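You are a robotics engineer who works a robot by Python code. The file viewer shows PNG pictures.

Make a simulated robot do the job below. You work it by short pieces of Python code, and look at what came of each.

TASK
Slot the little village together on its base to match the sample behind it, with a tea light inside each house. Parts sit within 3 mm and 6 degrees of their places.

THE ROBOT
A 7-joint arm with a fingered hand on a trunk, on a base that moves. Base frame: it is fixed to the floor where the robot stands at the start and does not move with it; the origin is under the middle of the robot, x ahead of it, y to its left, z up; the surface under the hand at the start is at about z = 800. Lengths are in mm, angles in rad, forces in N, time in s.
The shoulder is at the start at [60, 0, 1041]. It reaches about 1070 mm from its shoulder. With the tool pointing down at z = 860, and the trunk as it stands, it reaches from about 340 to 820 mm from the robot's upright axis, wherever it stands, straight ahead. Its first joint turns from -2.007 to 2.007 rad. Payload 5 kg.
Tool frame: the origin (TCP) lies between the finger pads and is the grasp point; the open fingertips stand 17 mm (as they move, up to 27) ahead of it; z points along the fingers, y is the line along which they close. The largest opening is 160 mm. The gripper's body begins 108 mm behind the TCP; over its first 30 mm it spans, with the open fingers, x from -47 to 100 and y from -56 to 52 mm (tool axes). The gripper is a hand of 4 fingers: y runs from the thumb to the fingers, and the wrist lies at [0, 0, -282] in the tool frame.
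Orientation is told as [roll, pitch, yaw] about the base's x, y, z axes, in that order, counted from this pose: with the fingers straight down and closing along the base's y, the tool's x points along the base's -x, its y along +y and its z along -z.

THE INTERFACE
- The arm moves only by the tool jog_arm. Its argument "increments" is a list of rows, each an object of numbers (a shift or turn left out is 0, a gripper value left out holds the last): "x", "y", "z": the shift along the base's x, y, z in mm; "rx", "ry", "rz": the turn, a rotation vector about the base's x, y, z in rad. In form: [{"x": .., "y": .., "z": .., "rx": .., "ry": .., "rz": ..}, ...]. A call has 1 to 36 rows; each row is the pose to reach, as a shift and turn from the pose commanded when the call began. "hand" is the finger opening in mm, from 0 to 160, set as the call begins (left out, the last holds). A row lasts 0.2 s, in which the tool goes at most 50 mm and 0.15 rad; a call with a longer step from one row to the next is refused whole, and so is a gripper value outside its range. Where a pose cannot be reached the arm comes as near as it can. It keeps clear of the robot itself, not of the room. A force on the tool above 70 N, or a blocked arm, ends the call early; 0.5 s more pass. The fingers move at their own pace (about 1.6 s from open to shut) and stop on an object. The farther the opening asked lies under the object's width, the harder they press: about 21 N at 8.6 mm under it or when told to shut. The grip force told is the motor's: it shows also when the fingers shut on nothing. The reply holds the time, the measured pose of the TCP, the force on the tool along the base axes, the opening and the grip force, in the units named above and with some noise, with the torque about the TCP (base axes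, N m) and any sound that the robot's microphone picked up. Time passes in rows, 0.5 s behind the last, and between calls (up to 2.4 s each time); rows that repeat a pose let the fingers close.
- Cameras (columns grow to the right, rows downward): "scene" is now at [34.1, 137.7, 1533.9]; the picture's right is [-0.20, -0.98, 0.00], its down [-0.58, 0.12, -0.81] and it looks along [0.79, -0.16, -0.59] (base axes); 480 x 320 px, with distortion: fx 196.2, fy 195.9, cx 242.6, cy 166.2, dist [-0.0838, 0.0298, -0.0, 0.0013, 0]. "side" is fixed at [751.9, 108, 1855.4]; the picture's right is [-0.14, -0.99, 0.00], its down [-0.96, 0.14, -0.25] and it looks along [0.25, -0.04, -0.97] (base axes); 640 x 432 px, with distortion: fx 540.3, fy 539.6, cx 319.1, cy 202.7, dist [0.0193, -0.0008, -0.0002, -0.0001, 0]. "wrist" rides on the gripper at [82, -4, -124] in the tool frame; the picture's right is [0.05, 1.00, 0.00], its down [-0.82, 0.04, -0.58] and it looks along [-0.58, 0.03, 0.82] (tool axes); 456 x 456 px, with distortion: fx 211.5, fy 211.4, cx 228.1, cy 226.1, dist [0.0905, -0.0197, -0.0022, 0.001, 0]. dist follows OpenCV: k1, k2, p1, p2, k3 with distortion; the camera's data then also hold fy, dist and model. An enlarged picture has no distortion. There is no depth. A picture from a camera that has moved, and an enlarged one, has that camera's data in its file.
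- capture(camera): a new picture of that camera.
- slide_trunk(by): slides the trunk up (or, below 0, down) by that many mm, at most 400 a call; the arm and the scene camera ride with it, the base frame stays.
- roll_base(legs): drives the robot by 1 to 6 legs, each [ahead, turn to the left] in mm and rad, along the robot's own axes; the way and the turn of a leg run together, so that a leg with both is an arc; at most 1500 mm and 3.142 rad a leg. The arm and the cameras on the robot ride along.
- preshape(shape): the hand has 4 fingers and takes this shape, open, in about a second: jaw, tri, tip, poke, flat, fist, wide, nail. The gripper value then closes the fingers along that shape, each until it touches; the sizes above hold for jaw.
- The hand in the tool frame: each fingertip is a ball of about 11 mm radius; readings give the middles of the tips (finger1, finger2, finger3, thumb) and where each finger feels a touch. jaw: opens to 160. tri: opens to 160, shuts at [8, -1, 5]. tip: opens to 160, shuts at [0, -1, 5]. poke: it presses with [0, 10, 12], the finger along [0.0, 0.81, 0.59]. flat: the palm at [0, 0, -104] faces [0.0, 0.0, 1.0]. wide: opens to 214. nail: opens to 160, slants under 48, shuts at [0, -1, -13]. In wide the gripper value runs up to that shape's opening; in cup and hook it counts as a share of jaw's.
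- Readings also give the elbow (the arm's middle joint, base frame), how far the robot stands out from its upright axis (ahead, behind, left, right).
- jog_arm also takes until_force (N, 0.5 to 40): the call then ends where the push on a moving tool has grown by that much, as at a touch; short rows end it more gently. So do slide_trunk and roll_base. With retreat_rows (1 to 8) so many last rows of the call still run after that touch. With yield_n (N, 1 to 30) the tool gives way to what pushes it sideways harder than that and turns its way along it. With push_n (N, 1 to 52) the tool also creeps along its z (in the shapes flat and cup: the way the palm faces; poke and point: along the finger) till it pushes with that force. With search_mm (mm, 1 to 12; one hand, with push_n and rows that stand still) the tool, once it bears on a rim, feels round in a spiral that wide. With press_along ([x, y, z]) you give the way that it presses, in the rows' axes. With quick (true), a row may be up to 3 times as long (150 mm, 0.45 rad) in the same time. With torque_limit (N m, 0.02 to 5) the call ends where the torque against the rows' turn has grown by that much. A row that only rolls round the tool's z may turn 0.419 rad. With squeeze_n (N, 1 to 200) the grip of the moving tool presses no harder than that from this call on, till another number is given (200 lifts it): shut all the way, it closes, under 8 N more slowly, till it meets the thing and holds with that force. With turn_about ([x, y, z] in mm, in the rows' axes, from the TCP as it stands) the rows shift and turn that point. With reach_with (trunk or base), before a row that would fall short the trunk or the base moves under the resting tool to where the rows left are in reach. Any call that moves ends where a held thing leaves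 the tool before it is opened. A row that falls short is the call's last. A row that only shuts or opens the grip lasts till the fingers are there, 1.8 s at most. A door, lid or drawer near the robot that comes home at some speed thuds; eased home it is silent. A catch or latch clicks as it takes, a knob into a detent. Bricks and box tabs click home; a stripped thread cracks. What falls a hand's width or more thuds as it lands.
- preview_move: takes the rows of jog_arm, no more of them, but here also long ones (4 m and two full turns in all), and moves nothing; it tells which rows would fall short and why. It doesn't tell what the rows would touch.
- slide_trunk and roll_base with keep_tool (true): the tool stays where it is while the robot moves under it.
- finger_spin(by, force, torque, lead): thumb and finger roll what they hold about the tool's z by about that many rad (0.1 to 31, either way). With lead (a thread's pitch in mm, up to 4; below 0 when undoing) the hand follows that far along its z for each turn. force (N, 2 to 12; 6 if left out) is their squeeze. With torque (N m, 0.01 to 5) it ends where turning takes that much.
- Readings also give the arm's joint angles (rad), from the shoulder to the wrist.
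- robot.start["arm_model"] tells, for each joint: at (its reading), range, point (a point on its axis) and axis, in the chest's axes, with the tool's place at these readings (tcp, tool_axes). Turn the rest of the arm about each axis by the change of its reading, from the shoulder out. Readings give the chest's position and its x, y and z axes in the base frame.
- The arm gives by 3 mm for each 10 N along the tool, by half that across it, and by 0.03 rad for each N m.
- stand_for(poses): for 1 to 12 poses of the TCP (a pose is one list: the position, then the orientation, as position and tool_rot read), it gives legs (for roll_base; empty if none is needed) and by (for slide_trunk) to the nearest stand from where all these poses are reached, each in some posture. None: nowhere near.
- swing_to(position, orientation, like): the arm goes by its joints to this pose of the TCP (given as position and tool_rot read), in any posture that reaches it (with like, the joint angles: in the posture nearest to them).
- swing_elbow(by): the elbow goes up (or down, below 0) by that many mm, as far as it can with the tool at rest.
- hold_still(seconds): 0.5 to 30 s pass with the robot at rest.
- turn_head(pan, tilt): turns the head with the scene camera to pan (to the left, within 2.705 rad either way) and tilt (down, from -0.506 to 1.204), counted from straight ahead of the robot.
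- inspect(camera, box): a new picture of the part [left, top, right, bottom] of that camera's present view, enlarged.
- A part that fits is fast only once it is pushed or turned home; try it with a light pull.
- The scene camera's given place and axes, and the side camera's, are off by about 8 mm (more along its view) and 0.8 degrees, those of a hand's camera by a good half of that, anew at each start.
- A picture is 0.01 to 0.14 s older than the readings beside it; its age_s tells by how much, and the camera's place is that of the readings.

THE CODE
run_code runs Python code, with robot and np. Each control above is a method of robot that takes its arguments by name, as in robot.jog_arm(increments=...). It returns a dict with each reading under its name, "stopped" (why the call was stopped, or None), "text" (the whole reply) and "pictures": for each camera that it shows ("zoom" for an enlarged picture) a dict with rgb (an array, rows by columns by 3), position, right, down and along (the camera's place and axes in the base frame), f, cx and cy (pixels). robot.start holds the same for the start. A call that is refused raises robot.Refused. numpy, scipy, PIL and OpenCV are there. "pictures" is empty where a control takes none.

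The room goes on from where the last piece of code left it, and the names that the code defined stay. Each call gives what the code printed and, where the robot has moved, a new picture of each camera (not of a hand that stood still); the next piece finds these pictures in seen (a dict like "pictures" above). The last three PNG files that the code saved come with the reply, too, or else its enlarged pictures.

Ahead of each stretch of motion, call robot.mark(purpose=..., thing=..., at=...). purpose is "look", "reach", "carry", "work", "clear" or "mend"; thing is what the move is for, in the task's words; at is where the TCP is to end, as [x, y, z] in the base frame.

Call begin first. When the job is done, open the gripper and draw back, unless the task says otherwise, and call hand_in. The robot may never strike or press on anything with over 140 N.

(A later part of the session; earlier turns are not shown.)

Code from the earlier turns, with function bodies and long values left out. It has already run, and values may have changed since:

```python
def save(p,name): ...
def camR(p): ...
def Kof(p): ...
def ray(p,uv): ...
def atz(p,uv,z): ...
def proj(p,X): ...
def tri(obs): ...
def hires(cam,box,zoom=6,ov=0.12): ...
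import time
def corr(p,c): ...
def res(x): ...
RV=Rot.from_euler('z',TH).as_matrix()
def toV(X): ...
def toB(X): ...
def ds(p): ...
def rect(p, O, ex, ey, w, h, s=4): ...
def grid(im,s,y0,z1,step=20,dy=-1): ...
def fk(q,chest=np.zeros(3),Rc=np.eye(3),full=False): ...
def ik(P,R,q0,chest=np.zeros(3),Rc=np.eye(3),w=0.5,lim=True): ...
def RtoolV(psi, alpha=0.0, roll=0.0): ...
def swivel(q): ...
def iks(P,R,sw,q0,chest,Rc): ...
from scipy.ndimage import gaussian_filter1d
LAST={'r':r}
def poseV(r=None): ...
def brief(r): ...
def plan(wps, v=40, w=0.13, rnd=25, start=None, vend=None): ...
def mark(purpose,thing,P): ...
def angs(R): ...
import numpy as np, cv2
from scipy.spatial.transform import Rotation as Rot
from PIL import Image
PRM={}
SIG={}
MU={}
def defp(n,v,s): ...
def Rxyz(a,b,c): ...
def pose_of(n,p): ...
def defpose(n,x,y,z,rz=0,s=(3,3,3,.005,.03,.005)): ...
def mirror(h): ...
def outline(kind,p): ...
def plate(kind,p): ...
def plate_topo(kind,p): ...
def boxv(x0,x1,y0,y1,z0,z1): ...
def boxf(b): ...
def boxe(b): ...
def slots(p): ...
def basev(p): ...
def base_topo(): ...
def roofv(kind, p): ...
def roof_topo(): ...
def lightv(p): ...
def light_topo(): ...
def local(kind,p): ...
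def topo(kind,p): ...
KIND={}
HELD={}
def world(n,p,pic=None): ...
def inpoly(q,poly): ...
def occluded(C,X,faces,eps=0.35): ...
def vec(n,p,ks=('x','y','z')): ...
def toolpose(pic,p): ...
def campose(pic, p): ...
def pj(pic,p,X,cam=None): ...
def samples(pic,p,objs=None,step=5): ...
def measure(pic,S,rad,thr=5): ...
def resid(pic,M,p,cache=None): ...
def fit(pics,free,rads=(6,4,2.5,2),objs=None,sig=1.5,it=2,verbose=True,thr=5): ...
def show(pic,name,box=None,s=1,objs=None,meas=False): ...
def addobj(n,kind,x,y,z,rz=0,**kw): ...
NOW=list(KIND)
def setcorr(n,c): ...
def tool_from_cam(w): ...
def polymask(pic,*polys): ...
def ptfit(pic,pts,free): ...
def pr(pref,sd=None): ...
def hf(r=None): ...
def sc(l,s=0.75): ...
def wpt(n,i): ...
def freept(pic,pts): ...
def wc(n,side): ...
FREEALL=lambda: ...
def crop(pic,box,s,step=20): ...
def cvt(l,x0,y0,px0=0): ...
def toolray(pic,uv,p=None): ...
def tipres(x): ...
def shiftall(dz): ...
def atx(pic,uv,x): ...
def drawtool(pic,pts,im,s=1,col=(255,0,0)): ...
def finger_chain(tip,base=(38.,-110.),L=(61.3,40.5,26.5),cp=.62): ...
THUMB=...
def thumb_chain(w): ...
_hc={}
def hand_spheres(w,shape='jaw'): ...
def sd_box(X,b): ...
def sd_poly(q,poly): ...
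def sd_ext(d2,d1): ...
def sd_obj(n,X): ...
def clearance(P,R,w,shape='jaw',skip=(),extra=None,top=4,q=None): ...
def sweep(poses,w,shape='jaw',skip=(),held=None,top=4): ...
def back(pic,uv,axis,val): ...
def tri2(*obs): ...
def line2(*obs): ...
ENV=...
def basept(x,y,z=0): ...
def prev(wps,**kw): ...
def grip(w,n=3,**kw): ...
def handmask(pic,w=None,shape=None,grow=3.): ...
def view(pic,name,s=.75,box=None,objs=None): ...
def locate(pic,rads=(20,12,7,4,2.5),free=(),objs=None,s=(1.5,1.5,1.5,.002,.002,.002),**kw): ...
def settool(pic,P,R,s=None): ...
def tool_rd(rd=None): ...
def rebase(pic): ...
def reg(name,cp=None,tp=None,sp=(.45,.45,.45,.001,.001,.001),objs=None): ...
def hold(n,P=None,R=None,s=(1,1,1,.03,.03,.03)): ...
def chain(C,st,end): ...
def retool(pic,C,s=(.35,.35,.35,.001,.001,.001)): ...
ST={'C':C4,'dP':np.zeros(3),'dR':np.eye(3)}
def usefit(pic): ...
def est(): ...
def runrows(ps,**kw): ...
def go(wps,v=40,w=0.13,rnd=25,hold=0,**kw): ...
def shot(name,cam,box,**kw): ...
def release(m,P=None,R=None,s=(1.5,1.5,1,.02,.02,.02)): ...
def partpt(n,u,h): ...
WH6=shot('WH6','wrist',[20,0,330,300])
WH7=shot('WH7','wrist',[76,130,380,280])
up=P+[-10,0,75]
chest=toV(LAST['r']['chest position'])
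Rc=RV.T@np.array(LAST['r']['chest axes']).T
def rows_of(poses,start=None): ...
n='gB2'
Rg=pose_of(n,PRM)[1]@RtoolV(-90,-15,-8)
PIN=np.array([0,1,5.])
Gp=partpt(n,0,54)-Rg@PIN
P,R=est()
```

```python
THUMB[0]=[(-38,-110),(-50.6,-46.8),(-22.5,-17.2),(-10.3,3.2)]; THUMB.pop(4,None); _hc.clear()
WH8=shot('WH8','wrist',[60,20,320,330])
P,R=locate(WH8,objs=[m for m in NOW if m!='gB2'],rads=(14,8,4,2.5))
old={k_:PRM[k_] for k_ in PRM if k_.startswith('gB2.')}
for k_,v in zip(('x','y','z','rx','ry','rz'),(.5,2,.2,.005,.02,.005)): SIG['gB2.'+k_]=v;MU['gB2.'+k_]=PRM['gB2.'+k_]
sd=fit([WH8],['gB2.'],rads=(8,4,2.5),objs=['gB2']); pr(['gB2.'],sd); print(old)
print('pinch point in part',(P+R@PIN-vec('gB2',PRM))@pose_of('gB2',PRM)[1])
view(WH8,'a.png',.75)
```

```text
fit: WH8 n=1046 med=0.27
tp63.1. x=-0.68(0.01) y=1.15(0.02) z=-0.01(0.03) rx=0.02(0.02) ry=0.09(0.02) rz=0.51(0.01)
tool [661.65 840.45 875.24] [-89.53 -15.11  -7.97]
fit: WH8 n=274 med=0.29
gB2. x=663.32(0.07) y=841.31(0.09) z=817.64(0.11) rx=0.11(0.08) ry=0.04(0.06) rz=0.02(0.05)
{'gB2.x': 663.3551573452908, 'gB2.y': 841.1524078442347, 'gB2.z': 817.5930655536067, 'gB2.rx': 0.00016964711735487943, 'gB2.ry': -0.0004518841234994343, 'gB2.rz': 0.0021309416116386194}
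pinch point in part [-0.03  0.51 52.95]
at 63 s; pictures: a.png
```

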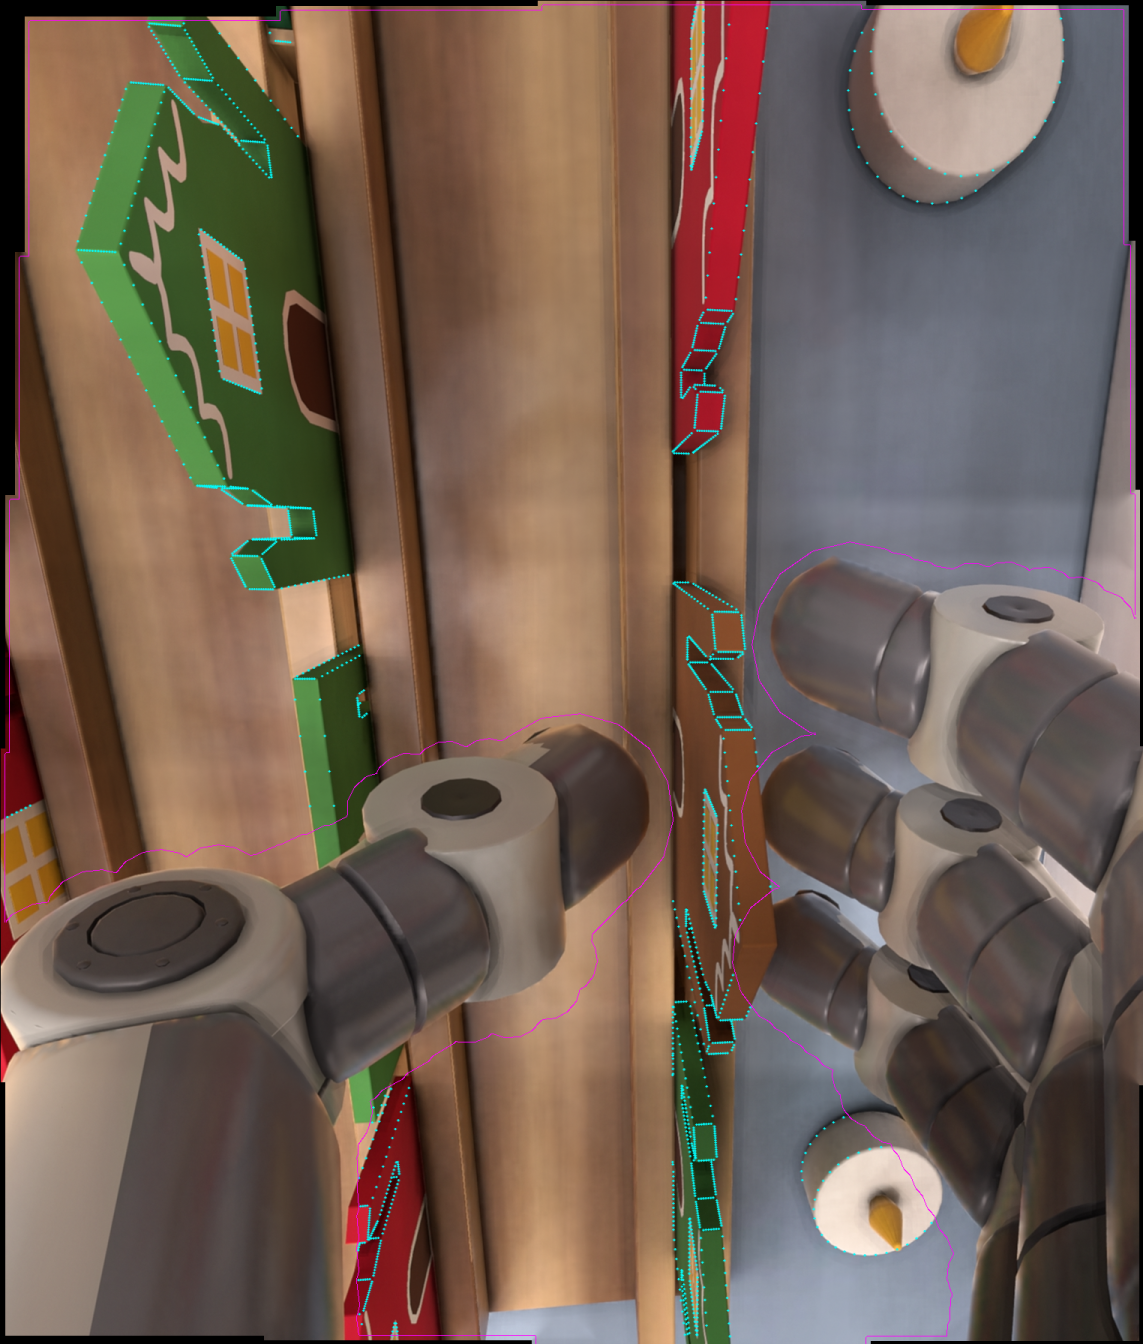

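```python
usefit(WH8)
mark('reach','brown gable',est()[0])
r=grip(0,n=2)
```

```text
t 64.5 V [662.45 840.37 875.1 ] ang [-89.66 -15.07  -7.96] F(V) [ 1.51 -0.99  0.9 ] T(V) [ 0.02 -0.02  0.06] w 1.4 grip 21.2 stop None
   q [0.387, 0.595, 0.243, 1.609, -0.082, 0.939, -0.293] elbow [ 279.  724. 1337.] chest z 1040.5
   mean force: [0.25, -0.23, 0.19] | fingertips: [[29.8, 8.6, 6.5], [0.8, 9.2, 5.2], [-30.2, 8.4, 5.6], [0.3, -13.3, 2.9]] | touch: [[30.0, 0.7, 4.3], [0.6, 0.9, 5.2], [-30.9, 0.8, 5.7], [0.0, -2.0, 4.0]] | joints allow a turn about the tool's z of: [4.887, -3.316]
at 65 s; pictures: scene, wrist, side
```

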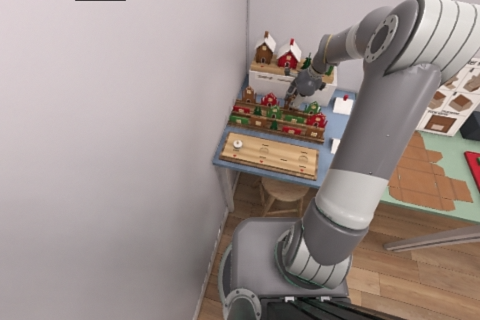

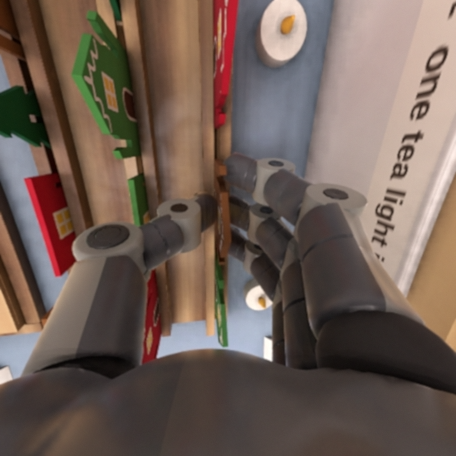

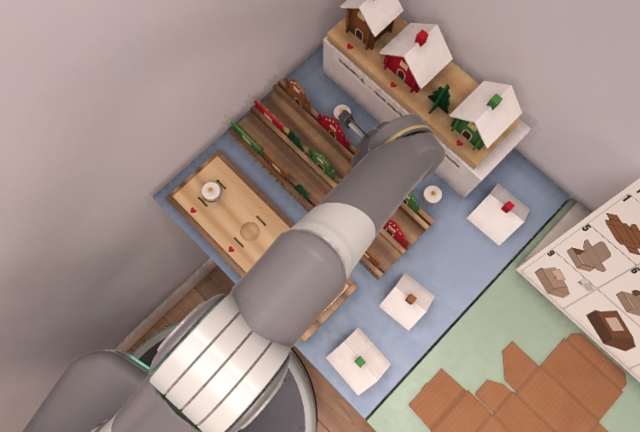

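```python
P,R=est(); H=hold('gB2',P,R,s=(.7,1,.7,.03,.01,.02))
def slotpose(key,dz=0.,flip=False):
    x,y=slots(PRM)[key]; Rb=pose_of('base',PRM)[1]
    return basept(x,y,dz),Rb@(Rot.from_euler('z',np.pi).as_matrix() if flip else np.eye(3))
def toolfor(m,Pw,Rw):
    Ph,Rh=pose_of(m,PRM); Rt=Rw@Rh.T; return Pw-Rt@Ph,Rt
Pt,Rt=toolfor(H,*slotpose('Bb',14+20)); Pt=Pt+[2,0,0]
wp_=[(P+[0,0,45],R),(P+[-10,5,122],R),(Pt+[50,-40,85],Rt),(Pt+[0,0,40],Rt),(Pt,Rt)]
print(Pt,angs(Rt),sweep(plan(wp_,v=8,start=(P,R))[5:],2,held=H,skip=('table',),top=6)); prev(wp_)
mark('carry','brown gable',Pt-[2,0,34])
r=go(wp_,v=36,rnd=20)
```

```text
held gB2h [-14.19  -6.08  55.52] [164.94  -7.89  90.45]
[ 432.   1025.61  911.74] [-89.37 -15.    -8.  ] [(8.4, 'l3p', 'extra', 54), (18.9, 'rail3', 'extra', 0), (19.3, 'base', 'extra', 54), (19.4, 'wall', 'cam', 53), (23.6, 'gG1', 'extra', 20), (23.8, 'gR1', 'extra', 0)]
every row is in reach
t 67.9 V [ 433.2  1025.81  910.6 ] ang [-89.78 -15.07  -8.02] F(V) [ 0.29 -0.96 -0.1 ] T(V) [-0.01 -0.   -0.02] w 1.3 grip 20.8 stop None
   q [0.073, 0.164, 0.377, 2.159, -0.003, 0.674, 0.244] elbow [ 130.  773. 1416.] chest z 1040.5
   fingertips: [[29.8, 8.6, 6.5], [0.8, 9.2, 5.2], [-29.6, 7.8, 5.3], [0.3, -13.3, 2.9]] | touch: [[30.1, 1.4, 5.2], [-0.8, 1.1, 5.2], [-29.8, -0.4, 4.8], [0.3, -4.0, 4.9]] | joints allow a turn about the tool's z of: [2.793, -4.014]
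   read-aim [ 1.52  0.29 -0.87] [ 0.1  -0.   -0.36]
at 68 s; pictures: scene, wrist, side
```

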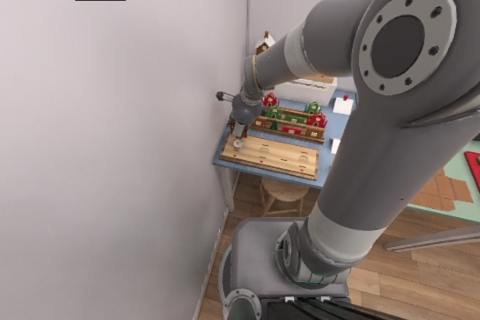

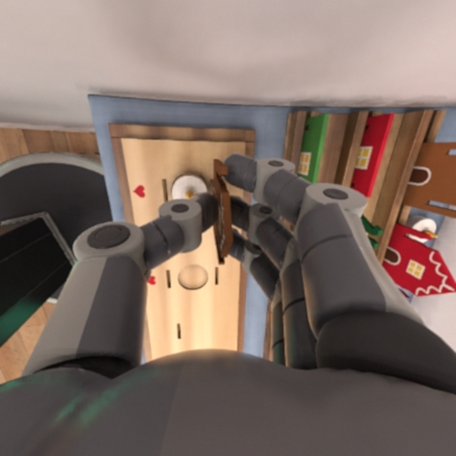

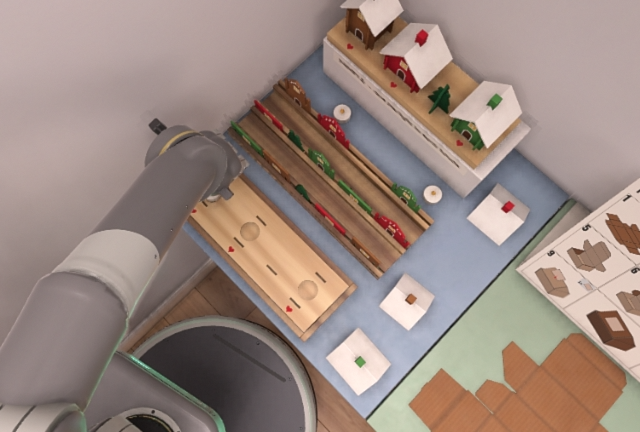

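```python
_pose_of=pose_of
def pose_of(n,p):
    P,R=_pose_of(n,p)
    if n in HELD and HELD[n]!=1:
        P0,R0_,pin=HELD[n]; return pin+P+R@(P0-pin),R@R0_
    return P,R
def hold(n,P=None,R=None,s=(.5,1.,.5,.04,.015,.025),pin=(0,0,5)):
    if P is None: P,R=est()
    Po,Ro=pose_of(n,PRM); m=n+'h'; KIND[m]=KIND[n]; HELD[m]=(R.T@(Po-P),R.T@Ro,np.array(pin,float))
    if n in NOW: NOW.remove(n)
    if m not in NOW: NOW.append(m)
    defpose(m,0,0,0,s=s); return m
H=hold('gB2',*toolpose(WH8,PRM))
WH9=shot('WH9','wrist',[110,110,400,345]); CH9=shot('CH9','scene',[210,100,290,175])
P,R=locate(WH9,objs=[m for m in NOW if m not in HELD],rads=(14,8,4,2.5))
view(WH9,'a.png',.9); view(CH9,'b.png',4,box=(40,100,300,380))
```

```text
fit: WH9 n=282 med=0.21
tp67.9. x=-1.07(0.10) y=0.81(0.12) z=-0.98(0.11) rx=0.08(0.06) ry=0.05(0.05) rz=0.28(0.02)
tool [ 431.61 1025.27  910.76] [-89.59 -15.06  -8.05]
at 68 s; pictures: a.png, b.png
```

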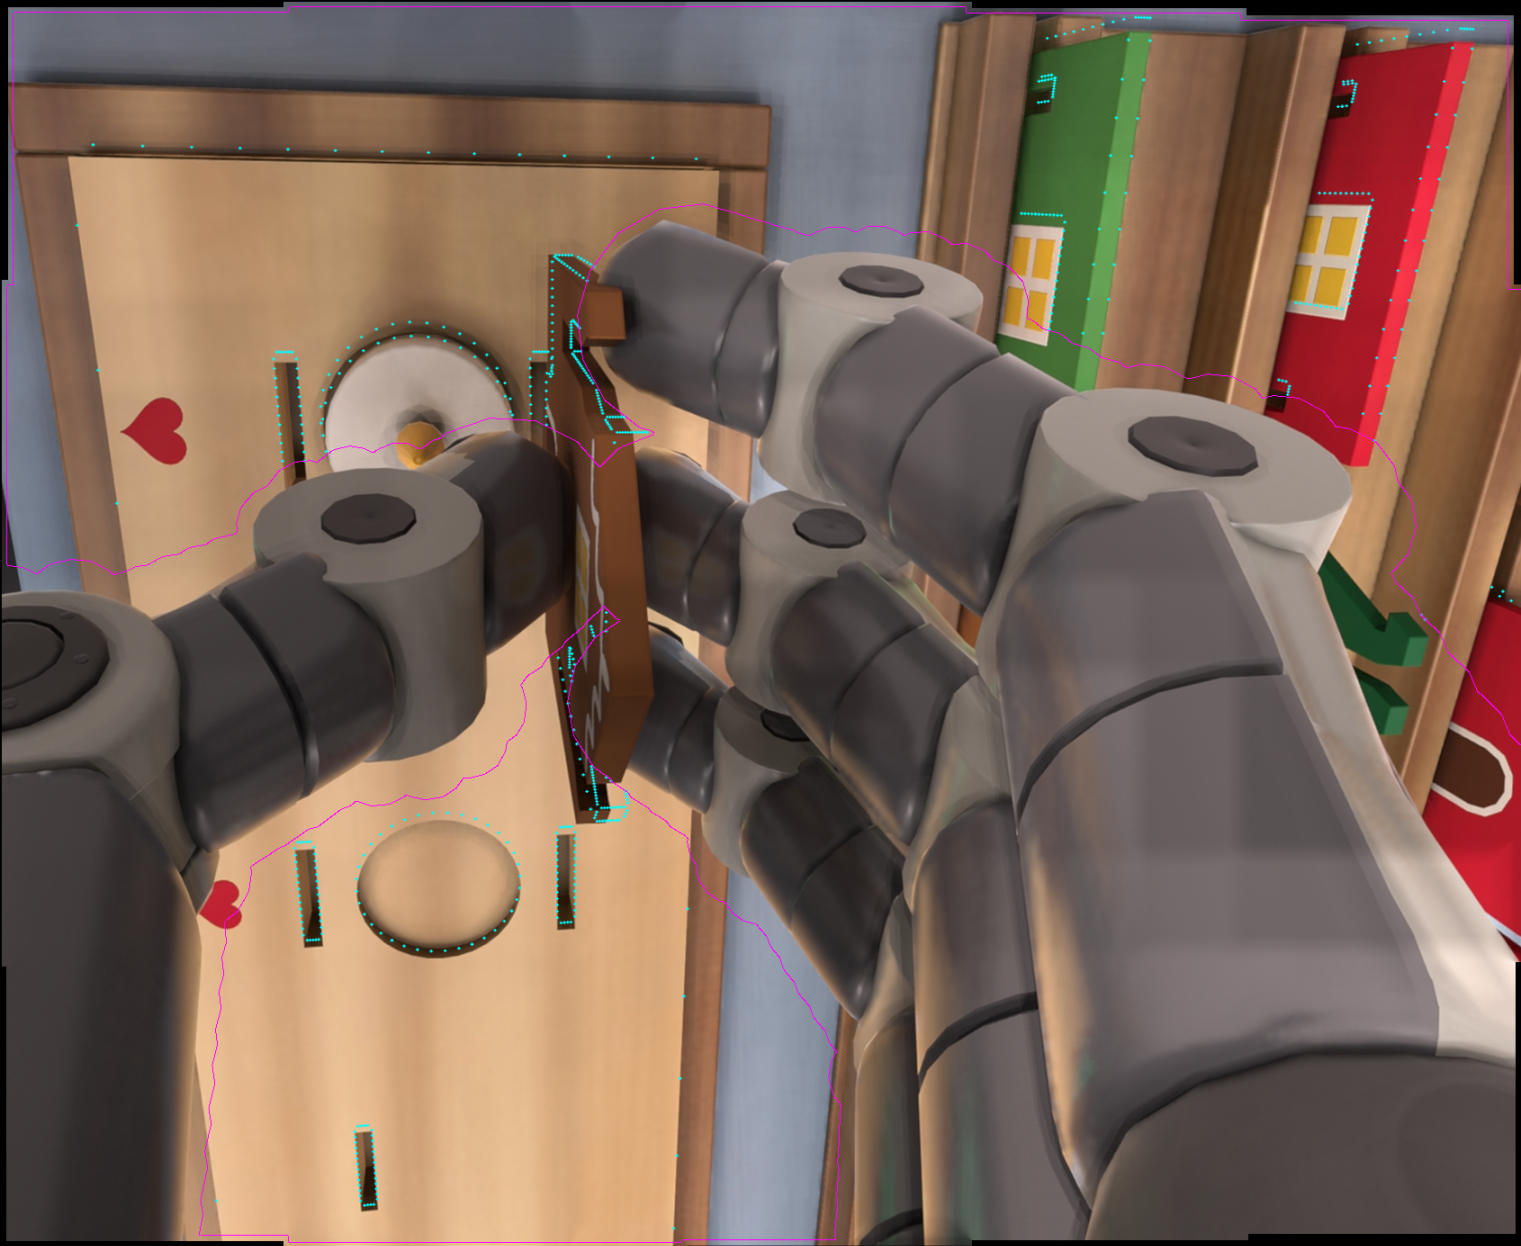

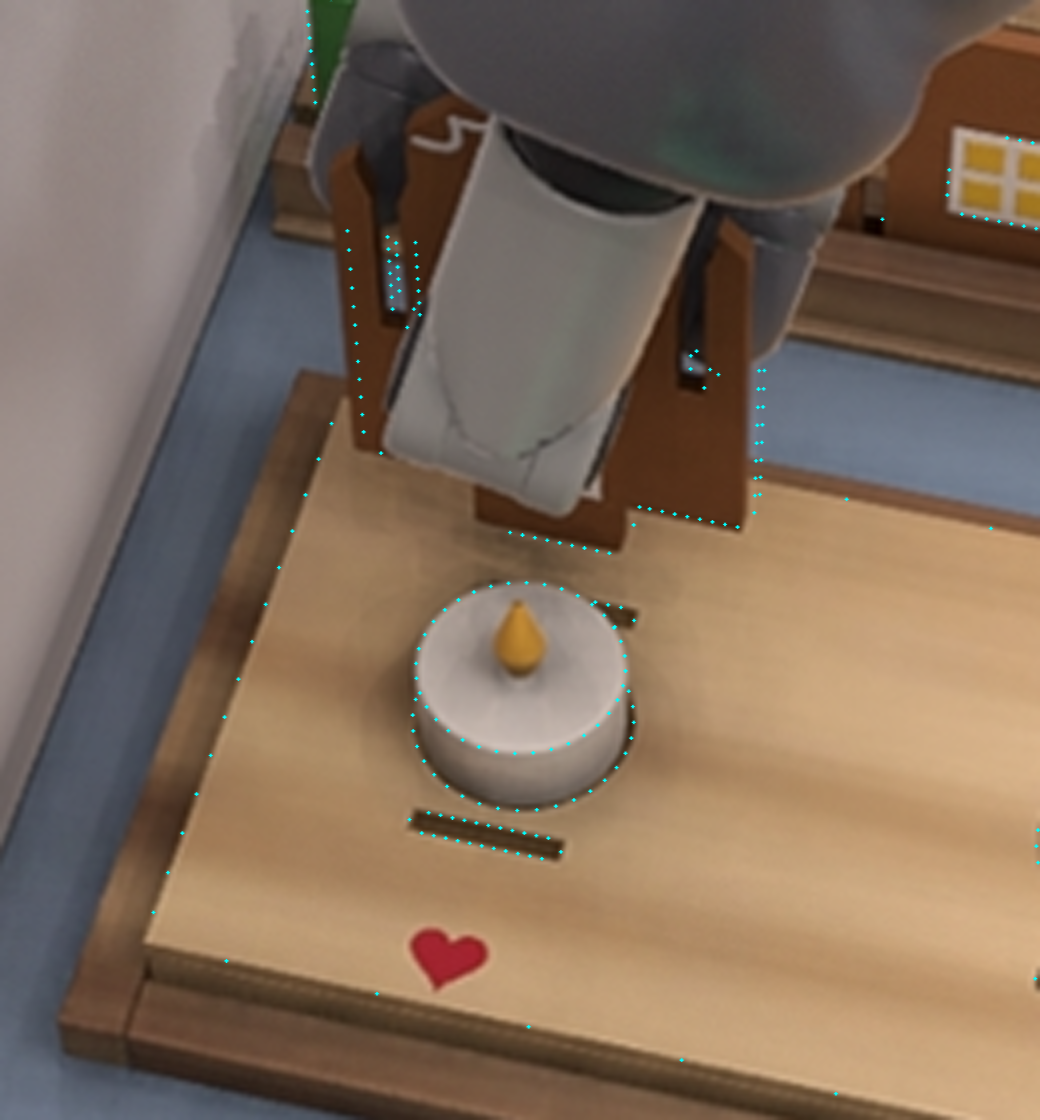

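```python
lib3=r'''
def handmask(pic,w=None,shape=None):
    rd=pic['reading']; w=rd['width'] if w is None else w; S,N=hand_spheres(max(w,0),shape or rd['shape'])
    if pic['cam']=='wrist': S=S[~np.isin(N,['cam','neck','wrist','box','palm'])]
    pic['sph']=S; polymask(pic)
    if pic['cam']=='wrist': pic['mask'][max(0,int(pic['cy']+pic['f']*.57)):]=1
    else:
        _,_,pts=fk(rd['joint angles'],np.array(rd['chest position']),np.array(rd['chest axes']).T,full=True); pts=toV(np.array(pts)); A=[]
        for a,b,r0,r1 in((pts[1],pts[3],72,78),(pts[3],pts[5],70,58)):
            for t in np.linspace(0,1,25): A.append(np.r_[a+(b-a)*t,r0+(r1-r0)*t])
        pic['arm']=np.array(A)
def sph_occ(C,X,S,grow):
    D=X-C; L=np.linalg.norm(D,axis=1); U=D/L[:,None]; c=S[:,:3]-C; t=np.clip(U@c.T,0,L[:,None])
    return (((c*c).sum(1)[None]-2*t*(U@c.T)+t*t)<((S[:,3]+grow)**2)[None]).any(1)
if '_samples0' not in globals(): _samples0=samples
def samples(pic,p,objs=None,step=5):
    S=_samples0(pic,p,objs,step)
    if 'sph' not in pic: return S
    C,_=campose(pic,p); Pt,Rt=toolpose(pic,p); sp=np.c_[pic['sph'][:,:3]@Rt.T+Pt,pic['sph'][:,3]]; out={}
    if 'arm' in pic: sp=np.vstack([sp,pic['arm']])
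    for n,d in S.items():
        V=world(n,p,pic); X=V[d['I']]*(1-d['T'][:,None])+V[d['J']]*d['T'][:,None]; m=~sph_occ(C,X,sp,pic.get('grow',1.5 if n not in HELD else .3))
        if m.any(): out[n]={k:v[m] for k,v in d.items()}
    return out
def coarse(pics,free,objs=None,rad=45,scale=None,seed=0):
    free=[k for k in PRM if any(k==f or (f.endswith('.') and k.startswith(f)) for f in free) and SIG[k]>0]
    sg=np.array([SIG[k] for k in free])*(1 if scale is None else scale); Ms=[];G=[]; s=np.arange(-rad,rad+.01,.5)
    for pc in pics:
        if 'im' not in pc: pc['im']=cv2.GaussianBlur(np.asarray(pc['rgb'],np.float32),(0,0),0.7)
        S=samples(pc,PRM,objs)
        for n,d in S.items():
            d['m']=d['q']; d['w']=np.ones(len(d['q'])); tg=np.c_[d['n'][:,1],-d['n'][:,0]]; pr_=0
            for a in(-2,0,2):
                P=d['q'][:,None]+s[None,:,None]*d['n'][:,None]+a*tg[:,None]; pr_=pr_+cv2.remap(pc['im'],P[...,0].astype(np.float32),P[...,1].astype(np.float32),cv2.INTER_LINEAR)/3
            g=np.linalg.norm(np.gradient(pr_,axis=1),axis=2)*2; G.append(np.tanh(g/10))
        Ms.append(S)
    G=np.vstack(G); F=lambda: np.concatenate([resid(pc,M,PRM) for pc,M in zip(pics,Ms)]); r0=F(); J=np.zeros((len(r0),len(free)))
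    for a,k in enumerate(free):
        v=PRM[k]; PRM[k]=v+sg[a]*1e-3; J[:,a]=(F()-r0)/1e-3; PRM[k]=v
    rng=np.random.default_rng(seed); x0=(np.array([PRM[k] for k in free])-np.array([MU[k] for k in free]))/sg
    if len(G)>700: i=rng.choice(len(G),700,replace=False); G,J=G[i],J[i]
    X=rng.normal(size=(12000,len(free)))-x0; X[0]=0; ar=np.arange(len(G))[None]
    for b in(4,3,2.2,1.6,1.2,.9,.7):
        Gb=gaussian_filter1d(G,b*2,axis=1,mode='nearest')
        sc=Gb[ar,np.clip(np.rint((X@J.T+rad)*2).astype(int),0,len(s)-1)].mean(1)-.0015*((X+x0)**2).sum(1)/b
        E=X[np.argsort(-sc)[:150]]; best=E[0]; bs=sc.max()
        Cv=np.linalg.cholesky(np.linalg.inv(J.T@J/len(J)/(b*.45)**2+np.eye(len(free))*6))
        X=np.vstack([E,np.repeat(E,30,0)+rng.normal(size=(4500,len(free)))@Cv.T])
    for k,v in zip(free,best*sg): PRM[k]+=float(v)
    return bs
def locate(pic,objs=None,s=(1.2,1.2,1.2,.003,.003,.005),pics=None,**kw):
    tp=pic['tp']; objs=objs or [m for m in pic['objs'] if m not in HELD]
    for k_,v in zip(('x','y','z','rx','ry','rz'),s): SIG[tp+'.'+k_]=v
    b=coarse([pic],[tp+'.'],objs); sd=fit([pic],[tp+'.'],rads=(4,2.5,2),objs=objs,**kw); pr([tp+'.'],sd)
    P,R=toolpose(pic,PRM); print('score %.2f tool'%b,P,angs(R)); return P,R
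def fitobj(pics,n,rads=(4,2.5,2),co=True,extra=(),**kw):
    b=coarse(pics,[n+'.'],[n]) if co else 0; sd=fit(pics,[n+'.']+list(extra),rads=rads,objs=[n],**kw); print('score %.2f'%b,end=' '); pr([n+'.']+list(extra),sd); return sd
def view(pic,name,s=.75,box=None,objs=None):
    im=show(pic,None,box=box,s=s if s>1 else 1,objs=objs)
    if s<1: im=cv2.resize(im,None,fx=s,fy=s,interpolation=cv2.INTER_AREA)
    if name: Image.fromarray(im).save(name)
    return im
def around(pic,X,r):
    q=pj(pic,PRM,np.array(X,float).reshape(-1,3)); return (*(q.min(0)-r),*(q.max(0)+r))
'''
open('lib3.py','w').write(lib3); exec(lib3)
for pc in(WH9,CH9): handmask(pc)
t=time.time(); P,R=locate(WH9); 
sd=fit([CH9],['scene.x','scene.y','scene.z'],rads=(2,),objs=[m for m in NOW if m not in HELD]); pr(['scene.'])
fitobj([WH9,CH9],H); print(time.time()-t)
view(WH9,'a.png',2,box=(350,200,950,1100)); view(CH9,'b.png',6,box=(100,110,260,330))
```

```text
fit: WH9 n=411 med=0.13
tp67.9. x=-1.06(0.09) y=2.86(0.08) z=-0.89(0.08) rx=0.10(0.05) ry=0.08(0.05) rz=0.30(0.01)
score 0.89 tool [ 431.63 1027.32  910.85] [-89.58 -15.08  -8.02]
fit: CH9 n=426 med=0.12
scene. x=1.55 y=0.87 z=-7.37 rx=-0.01 ry=0.36 rz=0.62
fit: WH9 n=296 med=0.25 CH9 n=106 med=0.22
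score 0.71 gB2h. x=0.19(0.07) y=-1.69(0.02) z=-0.74(0.11) rx=-0.90(0.04) ry=0.00(0.07) rz=0.41(0.04)
5.8093812465667725
at 68 s; pictures: a.png, b.png
```

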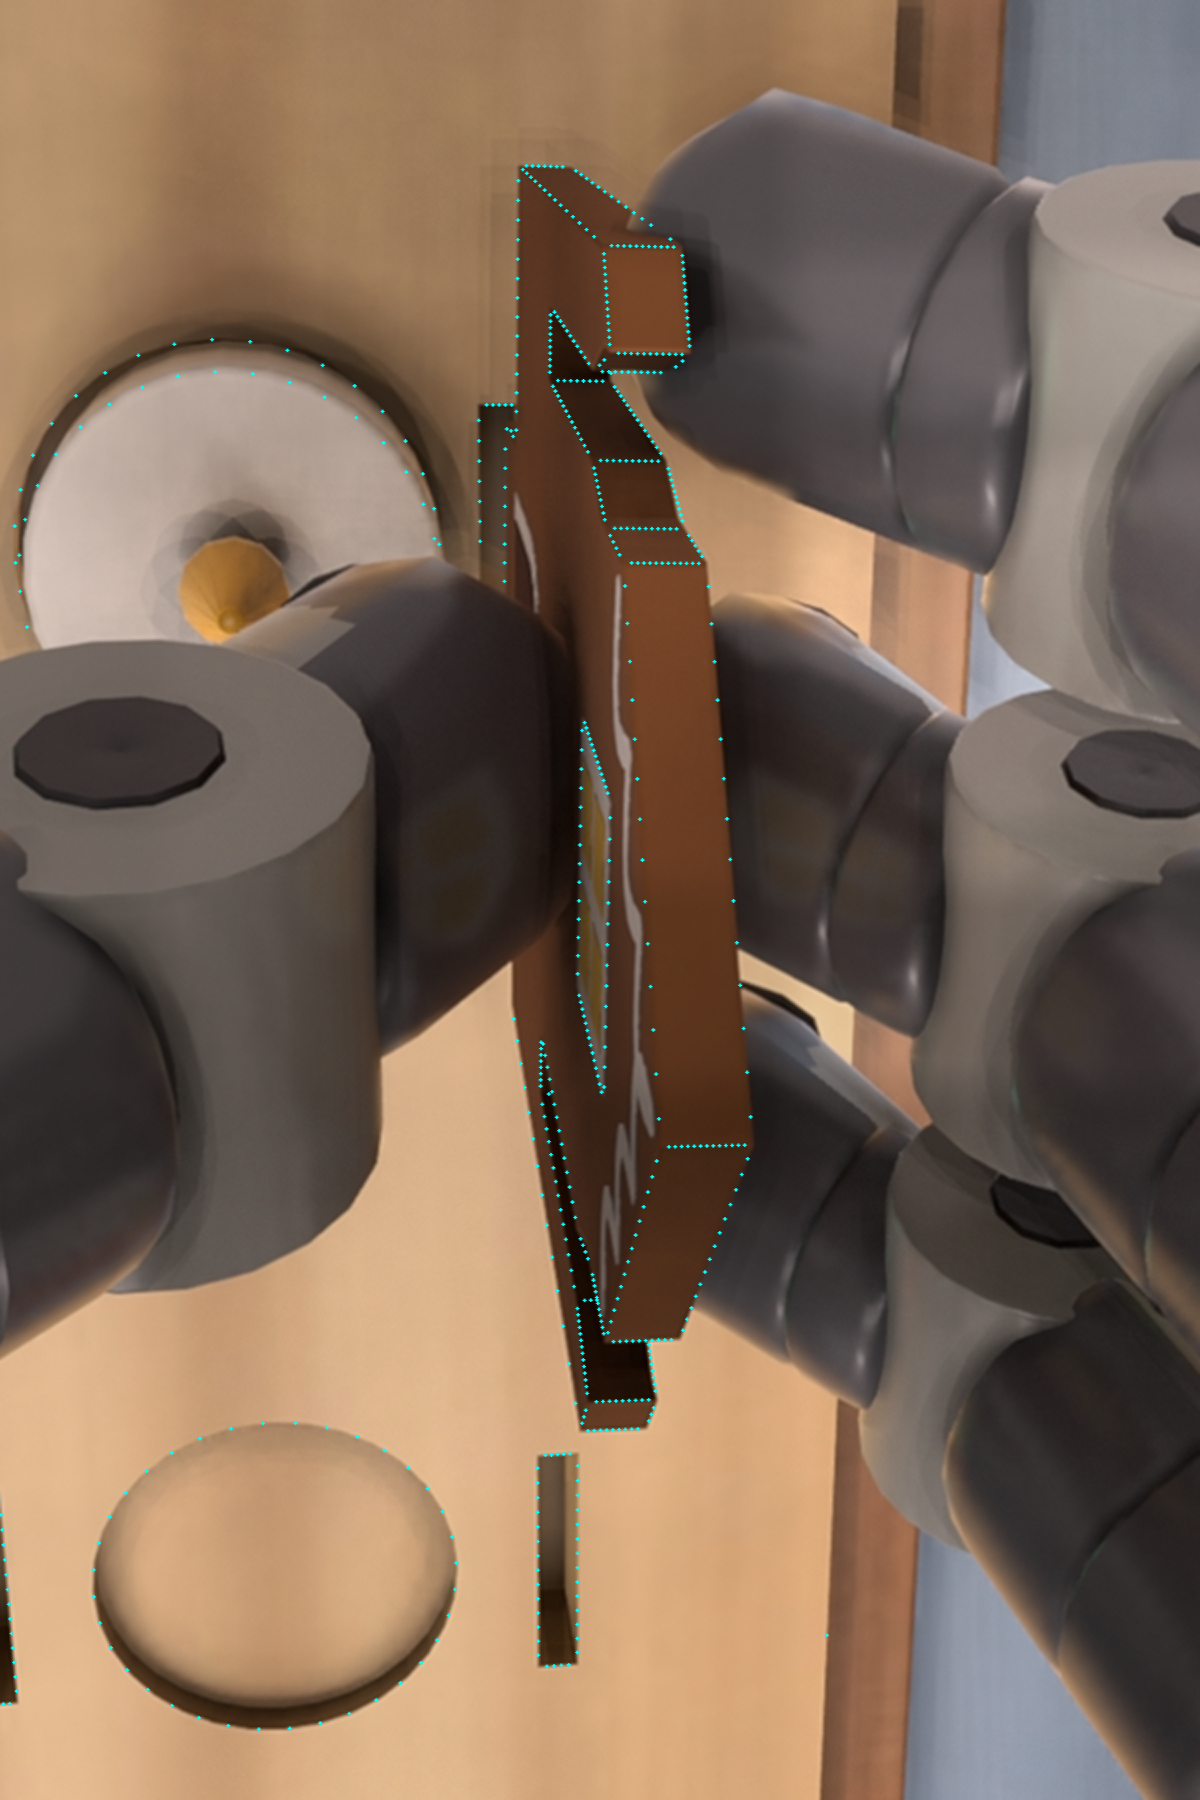

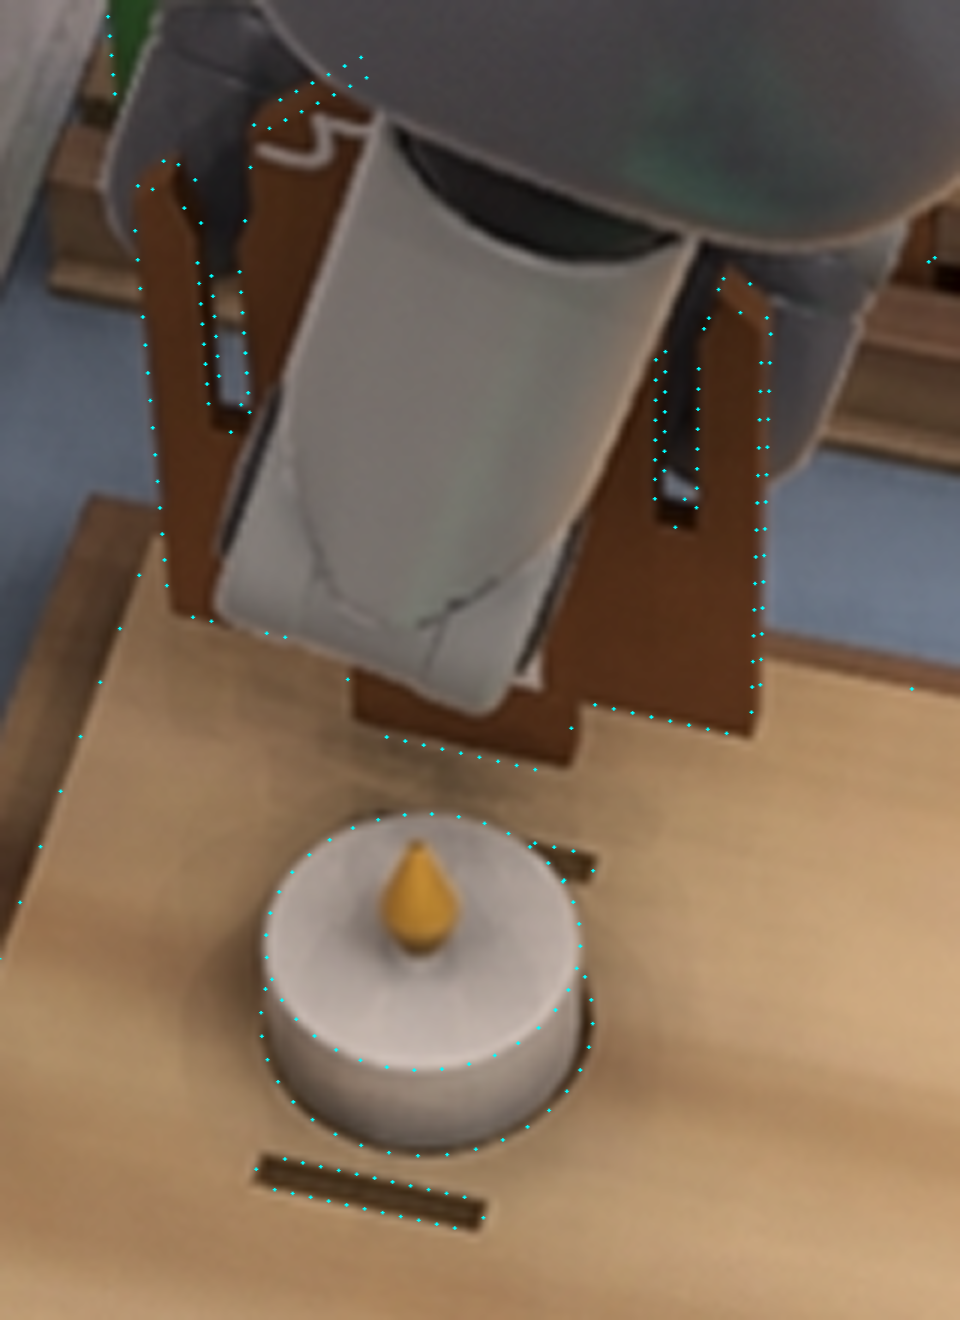

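```python
PRM['tcw']=MU['tcw']=.01;SIG['tcw']=0;PRM['tch']=MU['tch']=.01;SIG['tch']=0
sd=fit([CH9,WH9],['tw','tl'],rads=(2.5,2),objs=[H]);pr(['tw','tl'],sd)
def partpose(m):
    Pt,Rt=est(); Ph,Rh=pose_of(m,PRM); return Pt+Rt@Ph,Rt@Rh
def report(m,Pw,Rw,h=None):
    P,R=partpose(m); h=-PRM['tl'] if h is None else h
    print('offset at h=%.1f (part axes: across, along, up)'%h,(P+R[:,2]*h-(Pw+Rw[:,2]*h))@Rw,'angles (in-plane, tilt, yaw)',np.degrees(Rot.from_matrix(Rw.T@R).as_rotvec()))
usefit(WH9); SP=slotpose('Bb'); report(H,*SP)
Pt,Rt=toolfor(H,*slotpose('Bb',PRM['tl']+2.2)); P,R=est()
r=go([(Pt+[0,0,9],Rt),(Pt,Rt)],v=7,rnd=6,hold=1)
```

```text
fit: CH9 n=108 med=0.19 WH9 n=295 med=0.24
tw =13.18(0.43)
tl =13.34(0.67)
offset at h=-13.3 (part axes: across, along, up) [ 0.75  1.9  33.67] angles (in-plane, tilt, yaw) [ 0.14 -0.78 -0.83]
t 69.6 V [ 433.   1022.35  893.8 ] ang [-89.32 -15.07  -7.51] F(V) [ 0.8 -0.1  1.1] T(V) [-0.03 -0.01  0.02] w 1.3 grip 20.8 stop None
   q [0.075, 0.197, 0.374, 2.171, 0.005, 0.635, 0.237] elbow [ 141.  779. 1412.] chest z 1040.5
   fingertips: [[29.8, 8.6, 6.5], [0.8, 9.2, 5.2], [-29.6, 7.8, 5.3], [0.3, -13.3, 2.9]] | touch: [[29.6, 1.3, 4.7], [-0.2, 1.0, 4.6], [-30.4, -0.1, 4.6], [-0.5, -3.1, 3.8]] | joints allow a turn about the tool's z of: [2.967, -4.014]
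   read-aim [ 1.56 -2.78  1.21] [ 0.08 -0.32 -0.45]
at 70 s; pictures: scene, wrist, side
```

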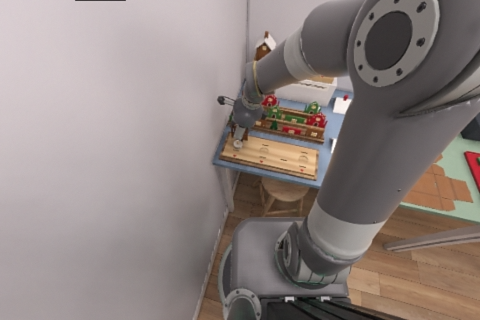

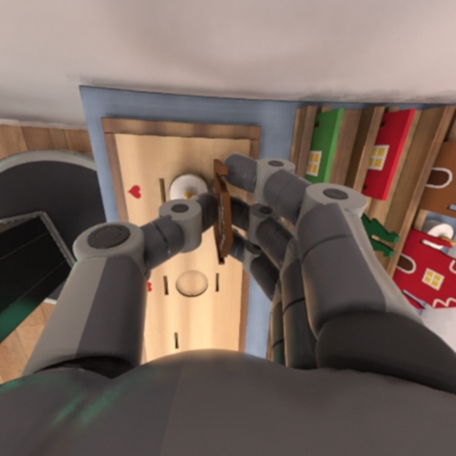

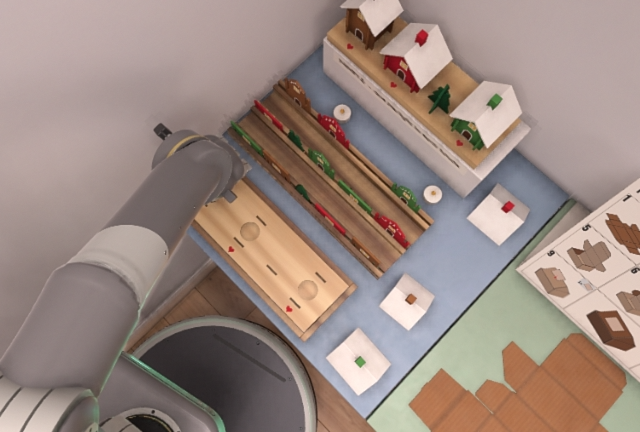

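```python
CNT=[10]
def look(H=None,wbox=(110,110,400,345),cbox=None,show_=True,objs=None,s=(1.2,1.2,1.2,.003,.003,.005),hco=False):
    CNT[0]+=1; W=shot('W%d'%CNT[0],'wrist',list(wbox)); pcs=[W]
    for k_,v in zip(('x','y','z','rx','ry','rz'),np.r_[ST['dP'],Rot.from_matrix(ST['dR']).as_euler('xyz')]): PRM[W['tp']+'.'+k_]=MU[W['tp']+'.'+k_]=float(v)
    locate(W,objs=objs,s=s); usefit(W)
    if cbox is not None:
        C=shot('C%d'%CNT[0],'scene',list(cbox)); pcs.append(C)
        fit([C],['scene.x','scene.y','scene.z'],rads=(2.5,2),objs=[m for m in NOW if m not in HELD])
    if H: fitobj(pcs,H,co=hco)
    return pcs
W,C=look(H,cbox=(210,115,290,168)); report(H,*SP); print('reading',tool_rd()[0])
view(W,'a.png',3,box=(400,230,750,600)); view(C,'b.png',6,box=(100,100,280,280))
```

```text
fit: W11 n=448 med=0.18
tp69.6. x=-0.72(0.07) y=2.34(0.06) z=-0.29(0.07) rx=0.19(0.04) ry=-0.22(0.04) rz=-0.05(0.01)
score 0.87 tool [ 432.19 1025.07  893.33] [-89.22 -15.03  -7.52]
fit: C11 n=316 med=0.12
fit: W11 n=295 med=0.22 C11 n=92 med=0.25
score 0.00 gB2h. x=0.24(0.06) y=-1.69(0.02) z=-0.78(0.11) rx=-0.89(0.04) ry=-0.02(0.07) rz=0.40(0.04)
offset at h=-13.3 (part axes: across, along, up) [ 0.68 -0.41 16.19] angles (in-plane, tilt, yaw) [ 0.06 -0.29 -0.34]
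reading [ 433.41 1022.81  893.93]
at 70 s; pictures: a.png, b.png
```

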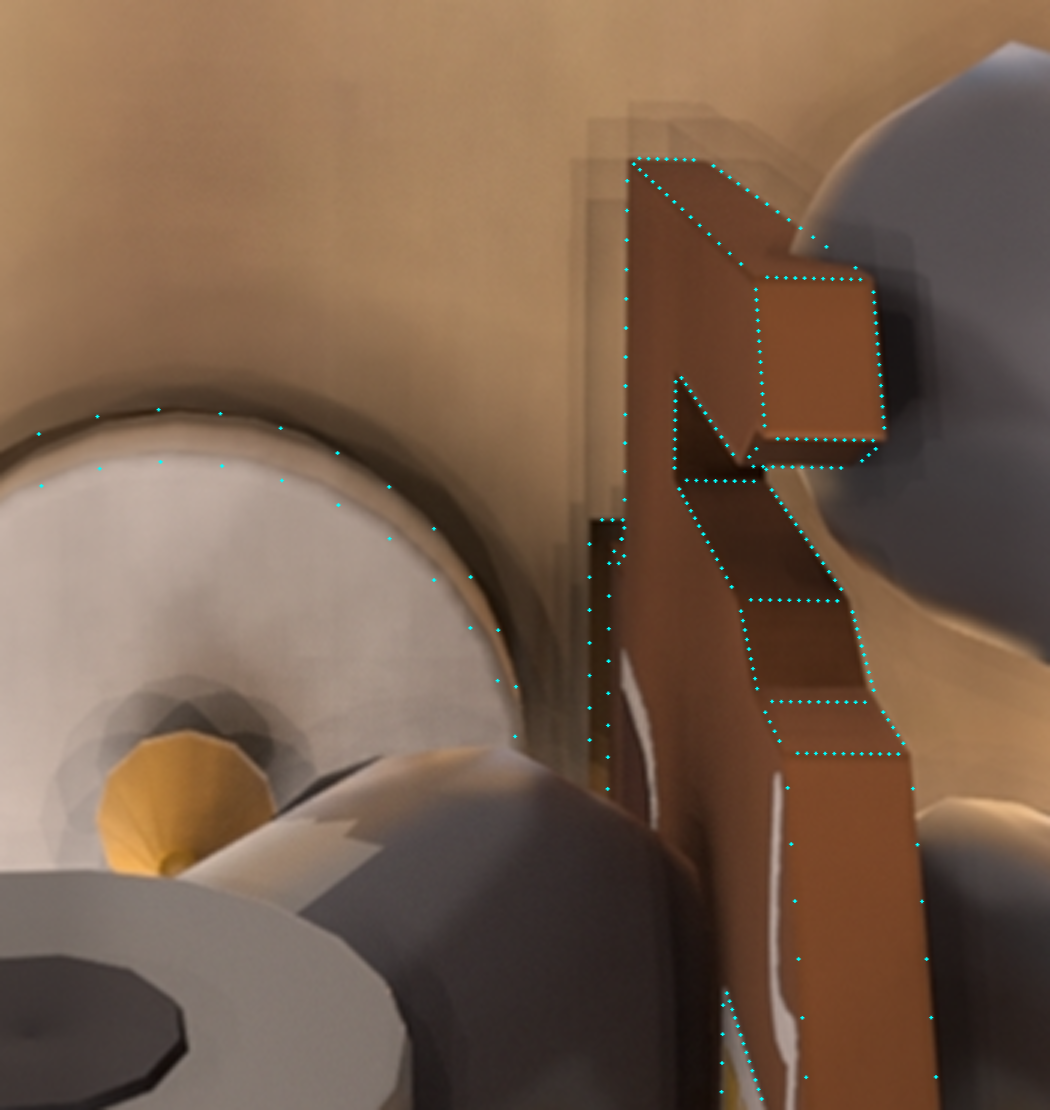

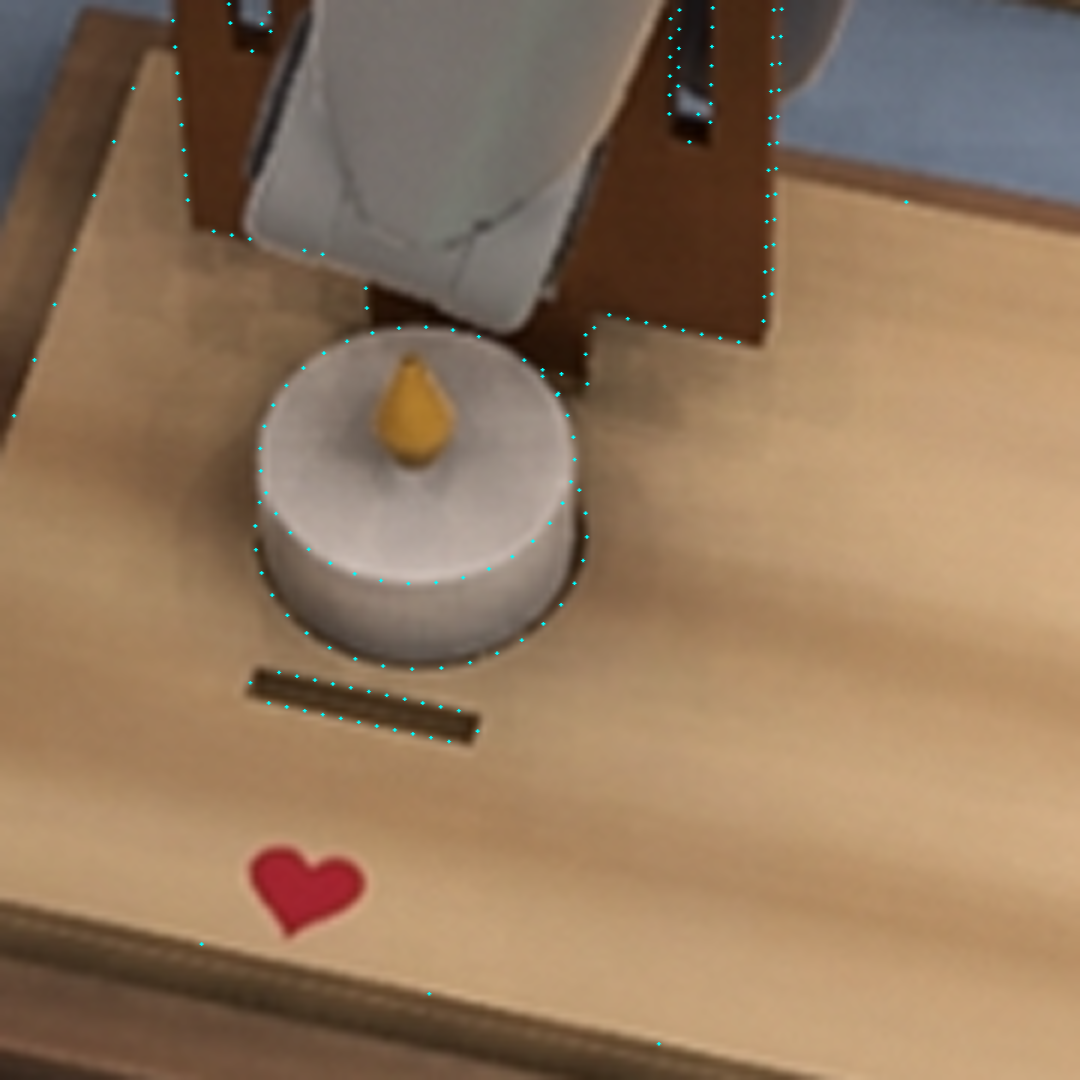

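```python
def tipoff(m,Pw,Rw,h):
    P,R=partpose(m); return P+R[:,2]*h-(Pw+Rw[:,2]*h)
P,R=est(); d=tipoff(H,*SP,-PRM['tl'])
r=runrows([(P-d*[1,1,0]+[0,0,-1],R),(P-d*[1,1,0]+[0,0,-1.9],R),(P-d*[1,1,0]+[0,0,-1.9],R)])
W,=look(H); report(H,*SP)
def bright(pic,name,box,s,g=.55):
    q=dict(pic); q['rgb']=(255*(pic['rgb']/255.)**g).astype(np.uint8); a=view(q,None,s,box); x0,y0,x1,y1=[int(b) for b in box]
    Image.fromarray(np.hstack([a,cv2.resize(q['rgb'][y0:y1,x0:x1],None,fx=s,fy=s,interpolation=cv2.INTER_CUBIC)])).save(name)
bright(W,'a.png',(570,370,650,520),7)
```

```text
t 70.5 V [ 432.82 1023.11  893.3 ] ang [-89.21 -14.9   -7.22] F(V) [-0.3 -0.4 -0.1] T(V) [ 0.02 -0.    0.  ] w 1.3 grip 20.7 stop None
   q [0.077, 0.202, 0.375, 2.168, 0.005, 0.641, 0.229] elbow [ 145.  780. 1412.] chest z 1040.5
   fingertips: [[29.8, 8.6, 6.5], [0.8, 9.2, 5.2], [-29.6, 7.8, 5.3], [0.3, -13.3, 2.9]] | touch: [[29.7, 1.1, 4.8], [0.0, 0.6, 5.2], [-29.9, 0.5, 4.3], [0.0, -2.8, 4.3]] | joints allow a turn about the tool's z of: [2.967, -4.014]
   read-aim [ 1.56 -2.32  1.61] [-0.12  0.29  0.13]
fit: W12 n=429 med=0.17
tp70.5. x=-1.08(0.07) y=1.67(0.06) z=0.50(0.08) rx=0.08(0.04) ry=0.12(0.04) rz=0.36(0.01)
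score 0.88 tool [ 431.14 1024.81  892.21] [-88.91 -14.92  -7.17]
fit: W12 n=292 med=0.21
score 0.00 gB2h. x=0.24(0.07) y=-1.68(0.02) z=-0.79(0.11) rx=-0.90(0.03) ry=0.03(0.07) rz=0.27(0.04)
offset at h=-13.3 (part axes: across, along, up) [-0.72 -0.77 15.08] angles (in-plane, tilt, yaw) [-0.02  0.01  0.19]
at 70 s; pictures: scene, wrist, side, a.png
```

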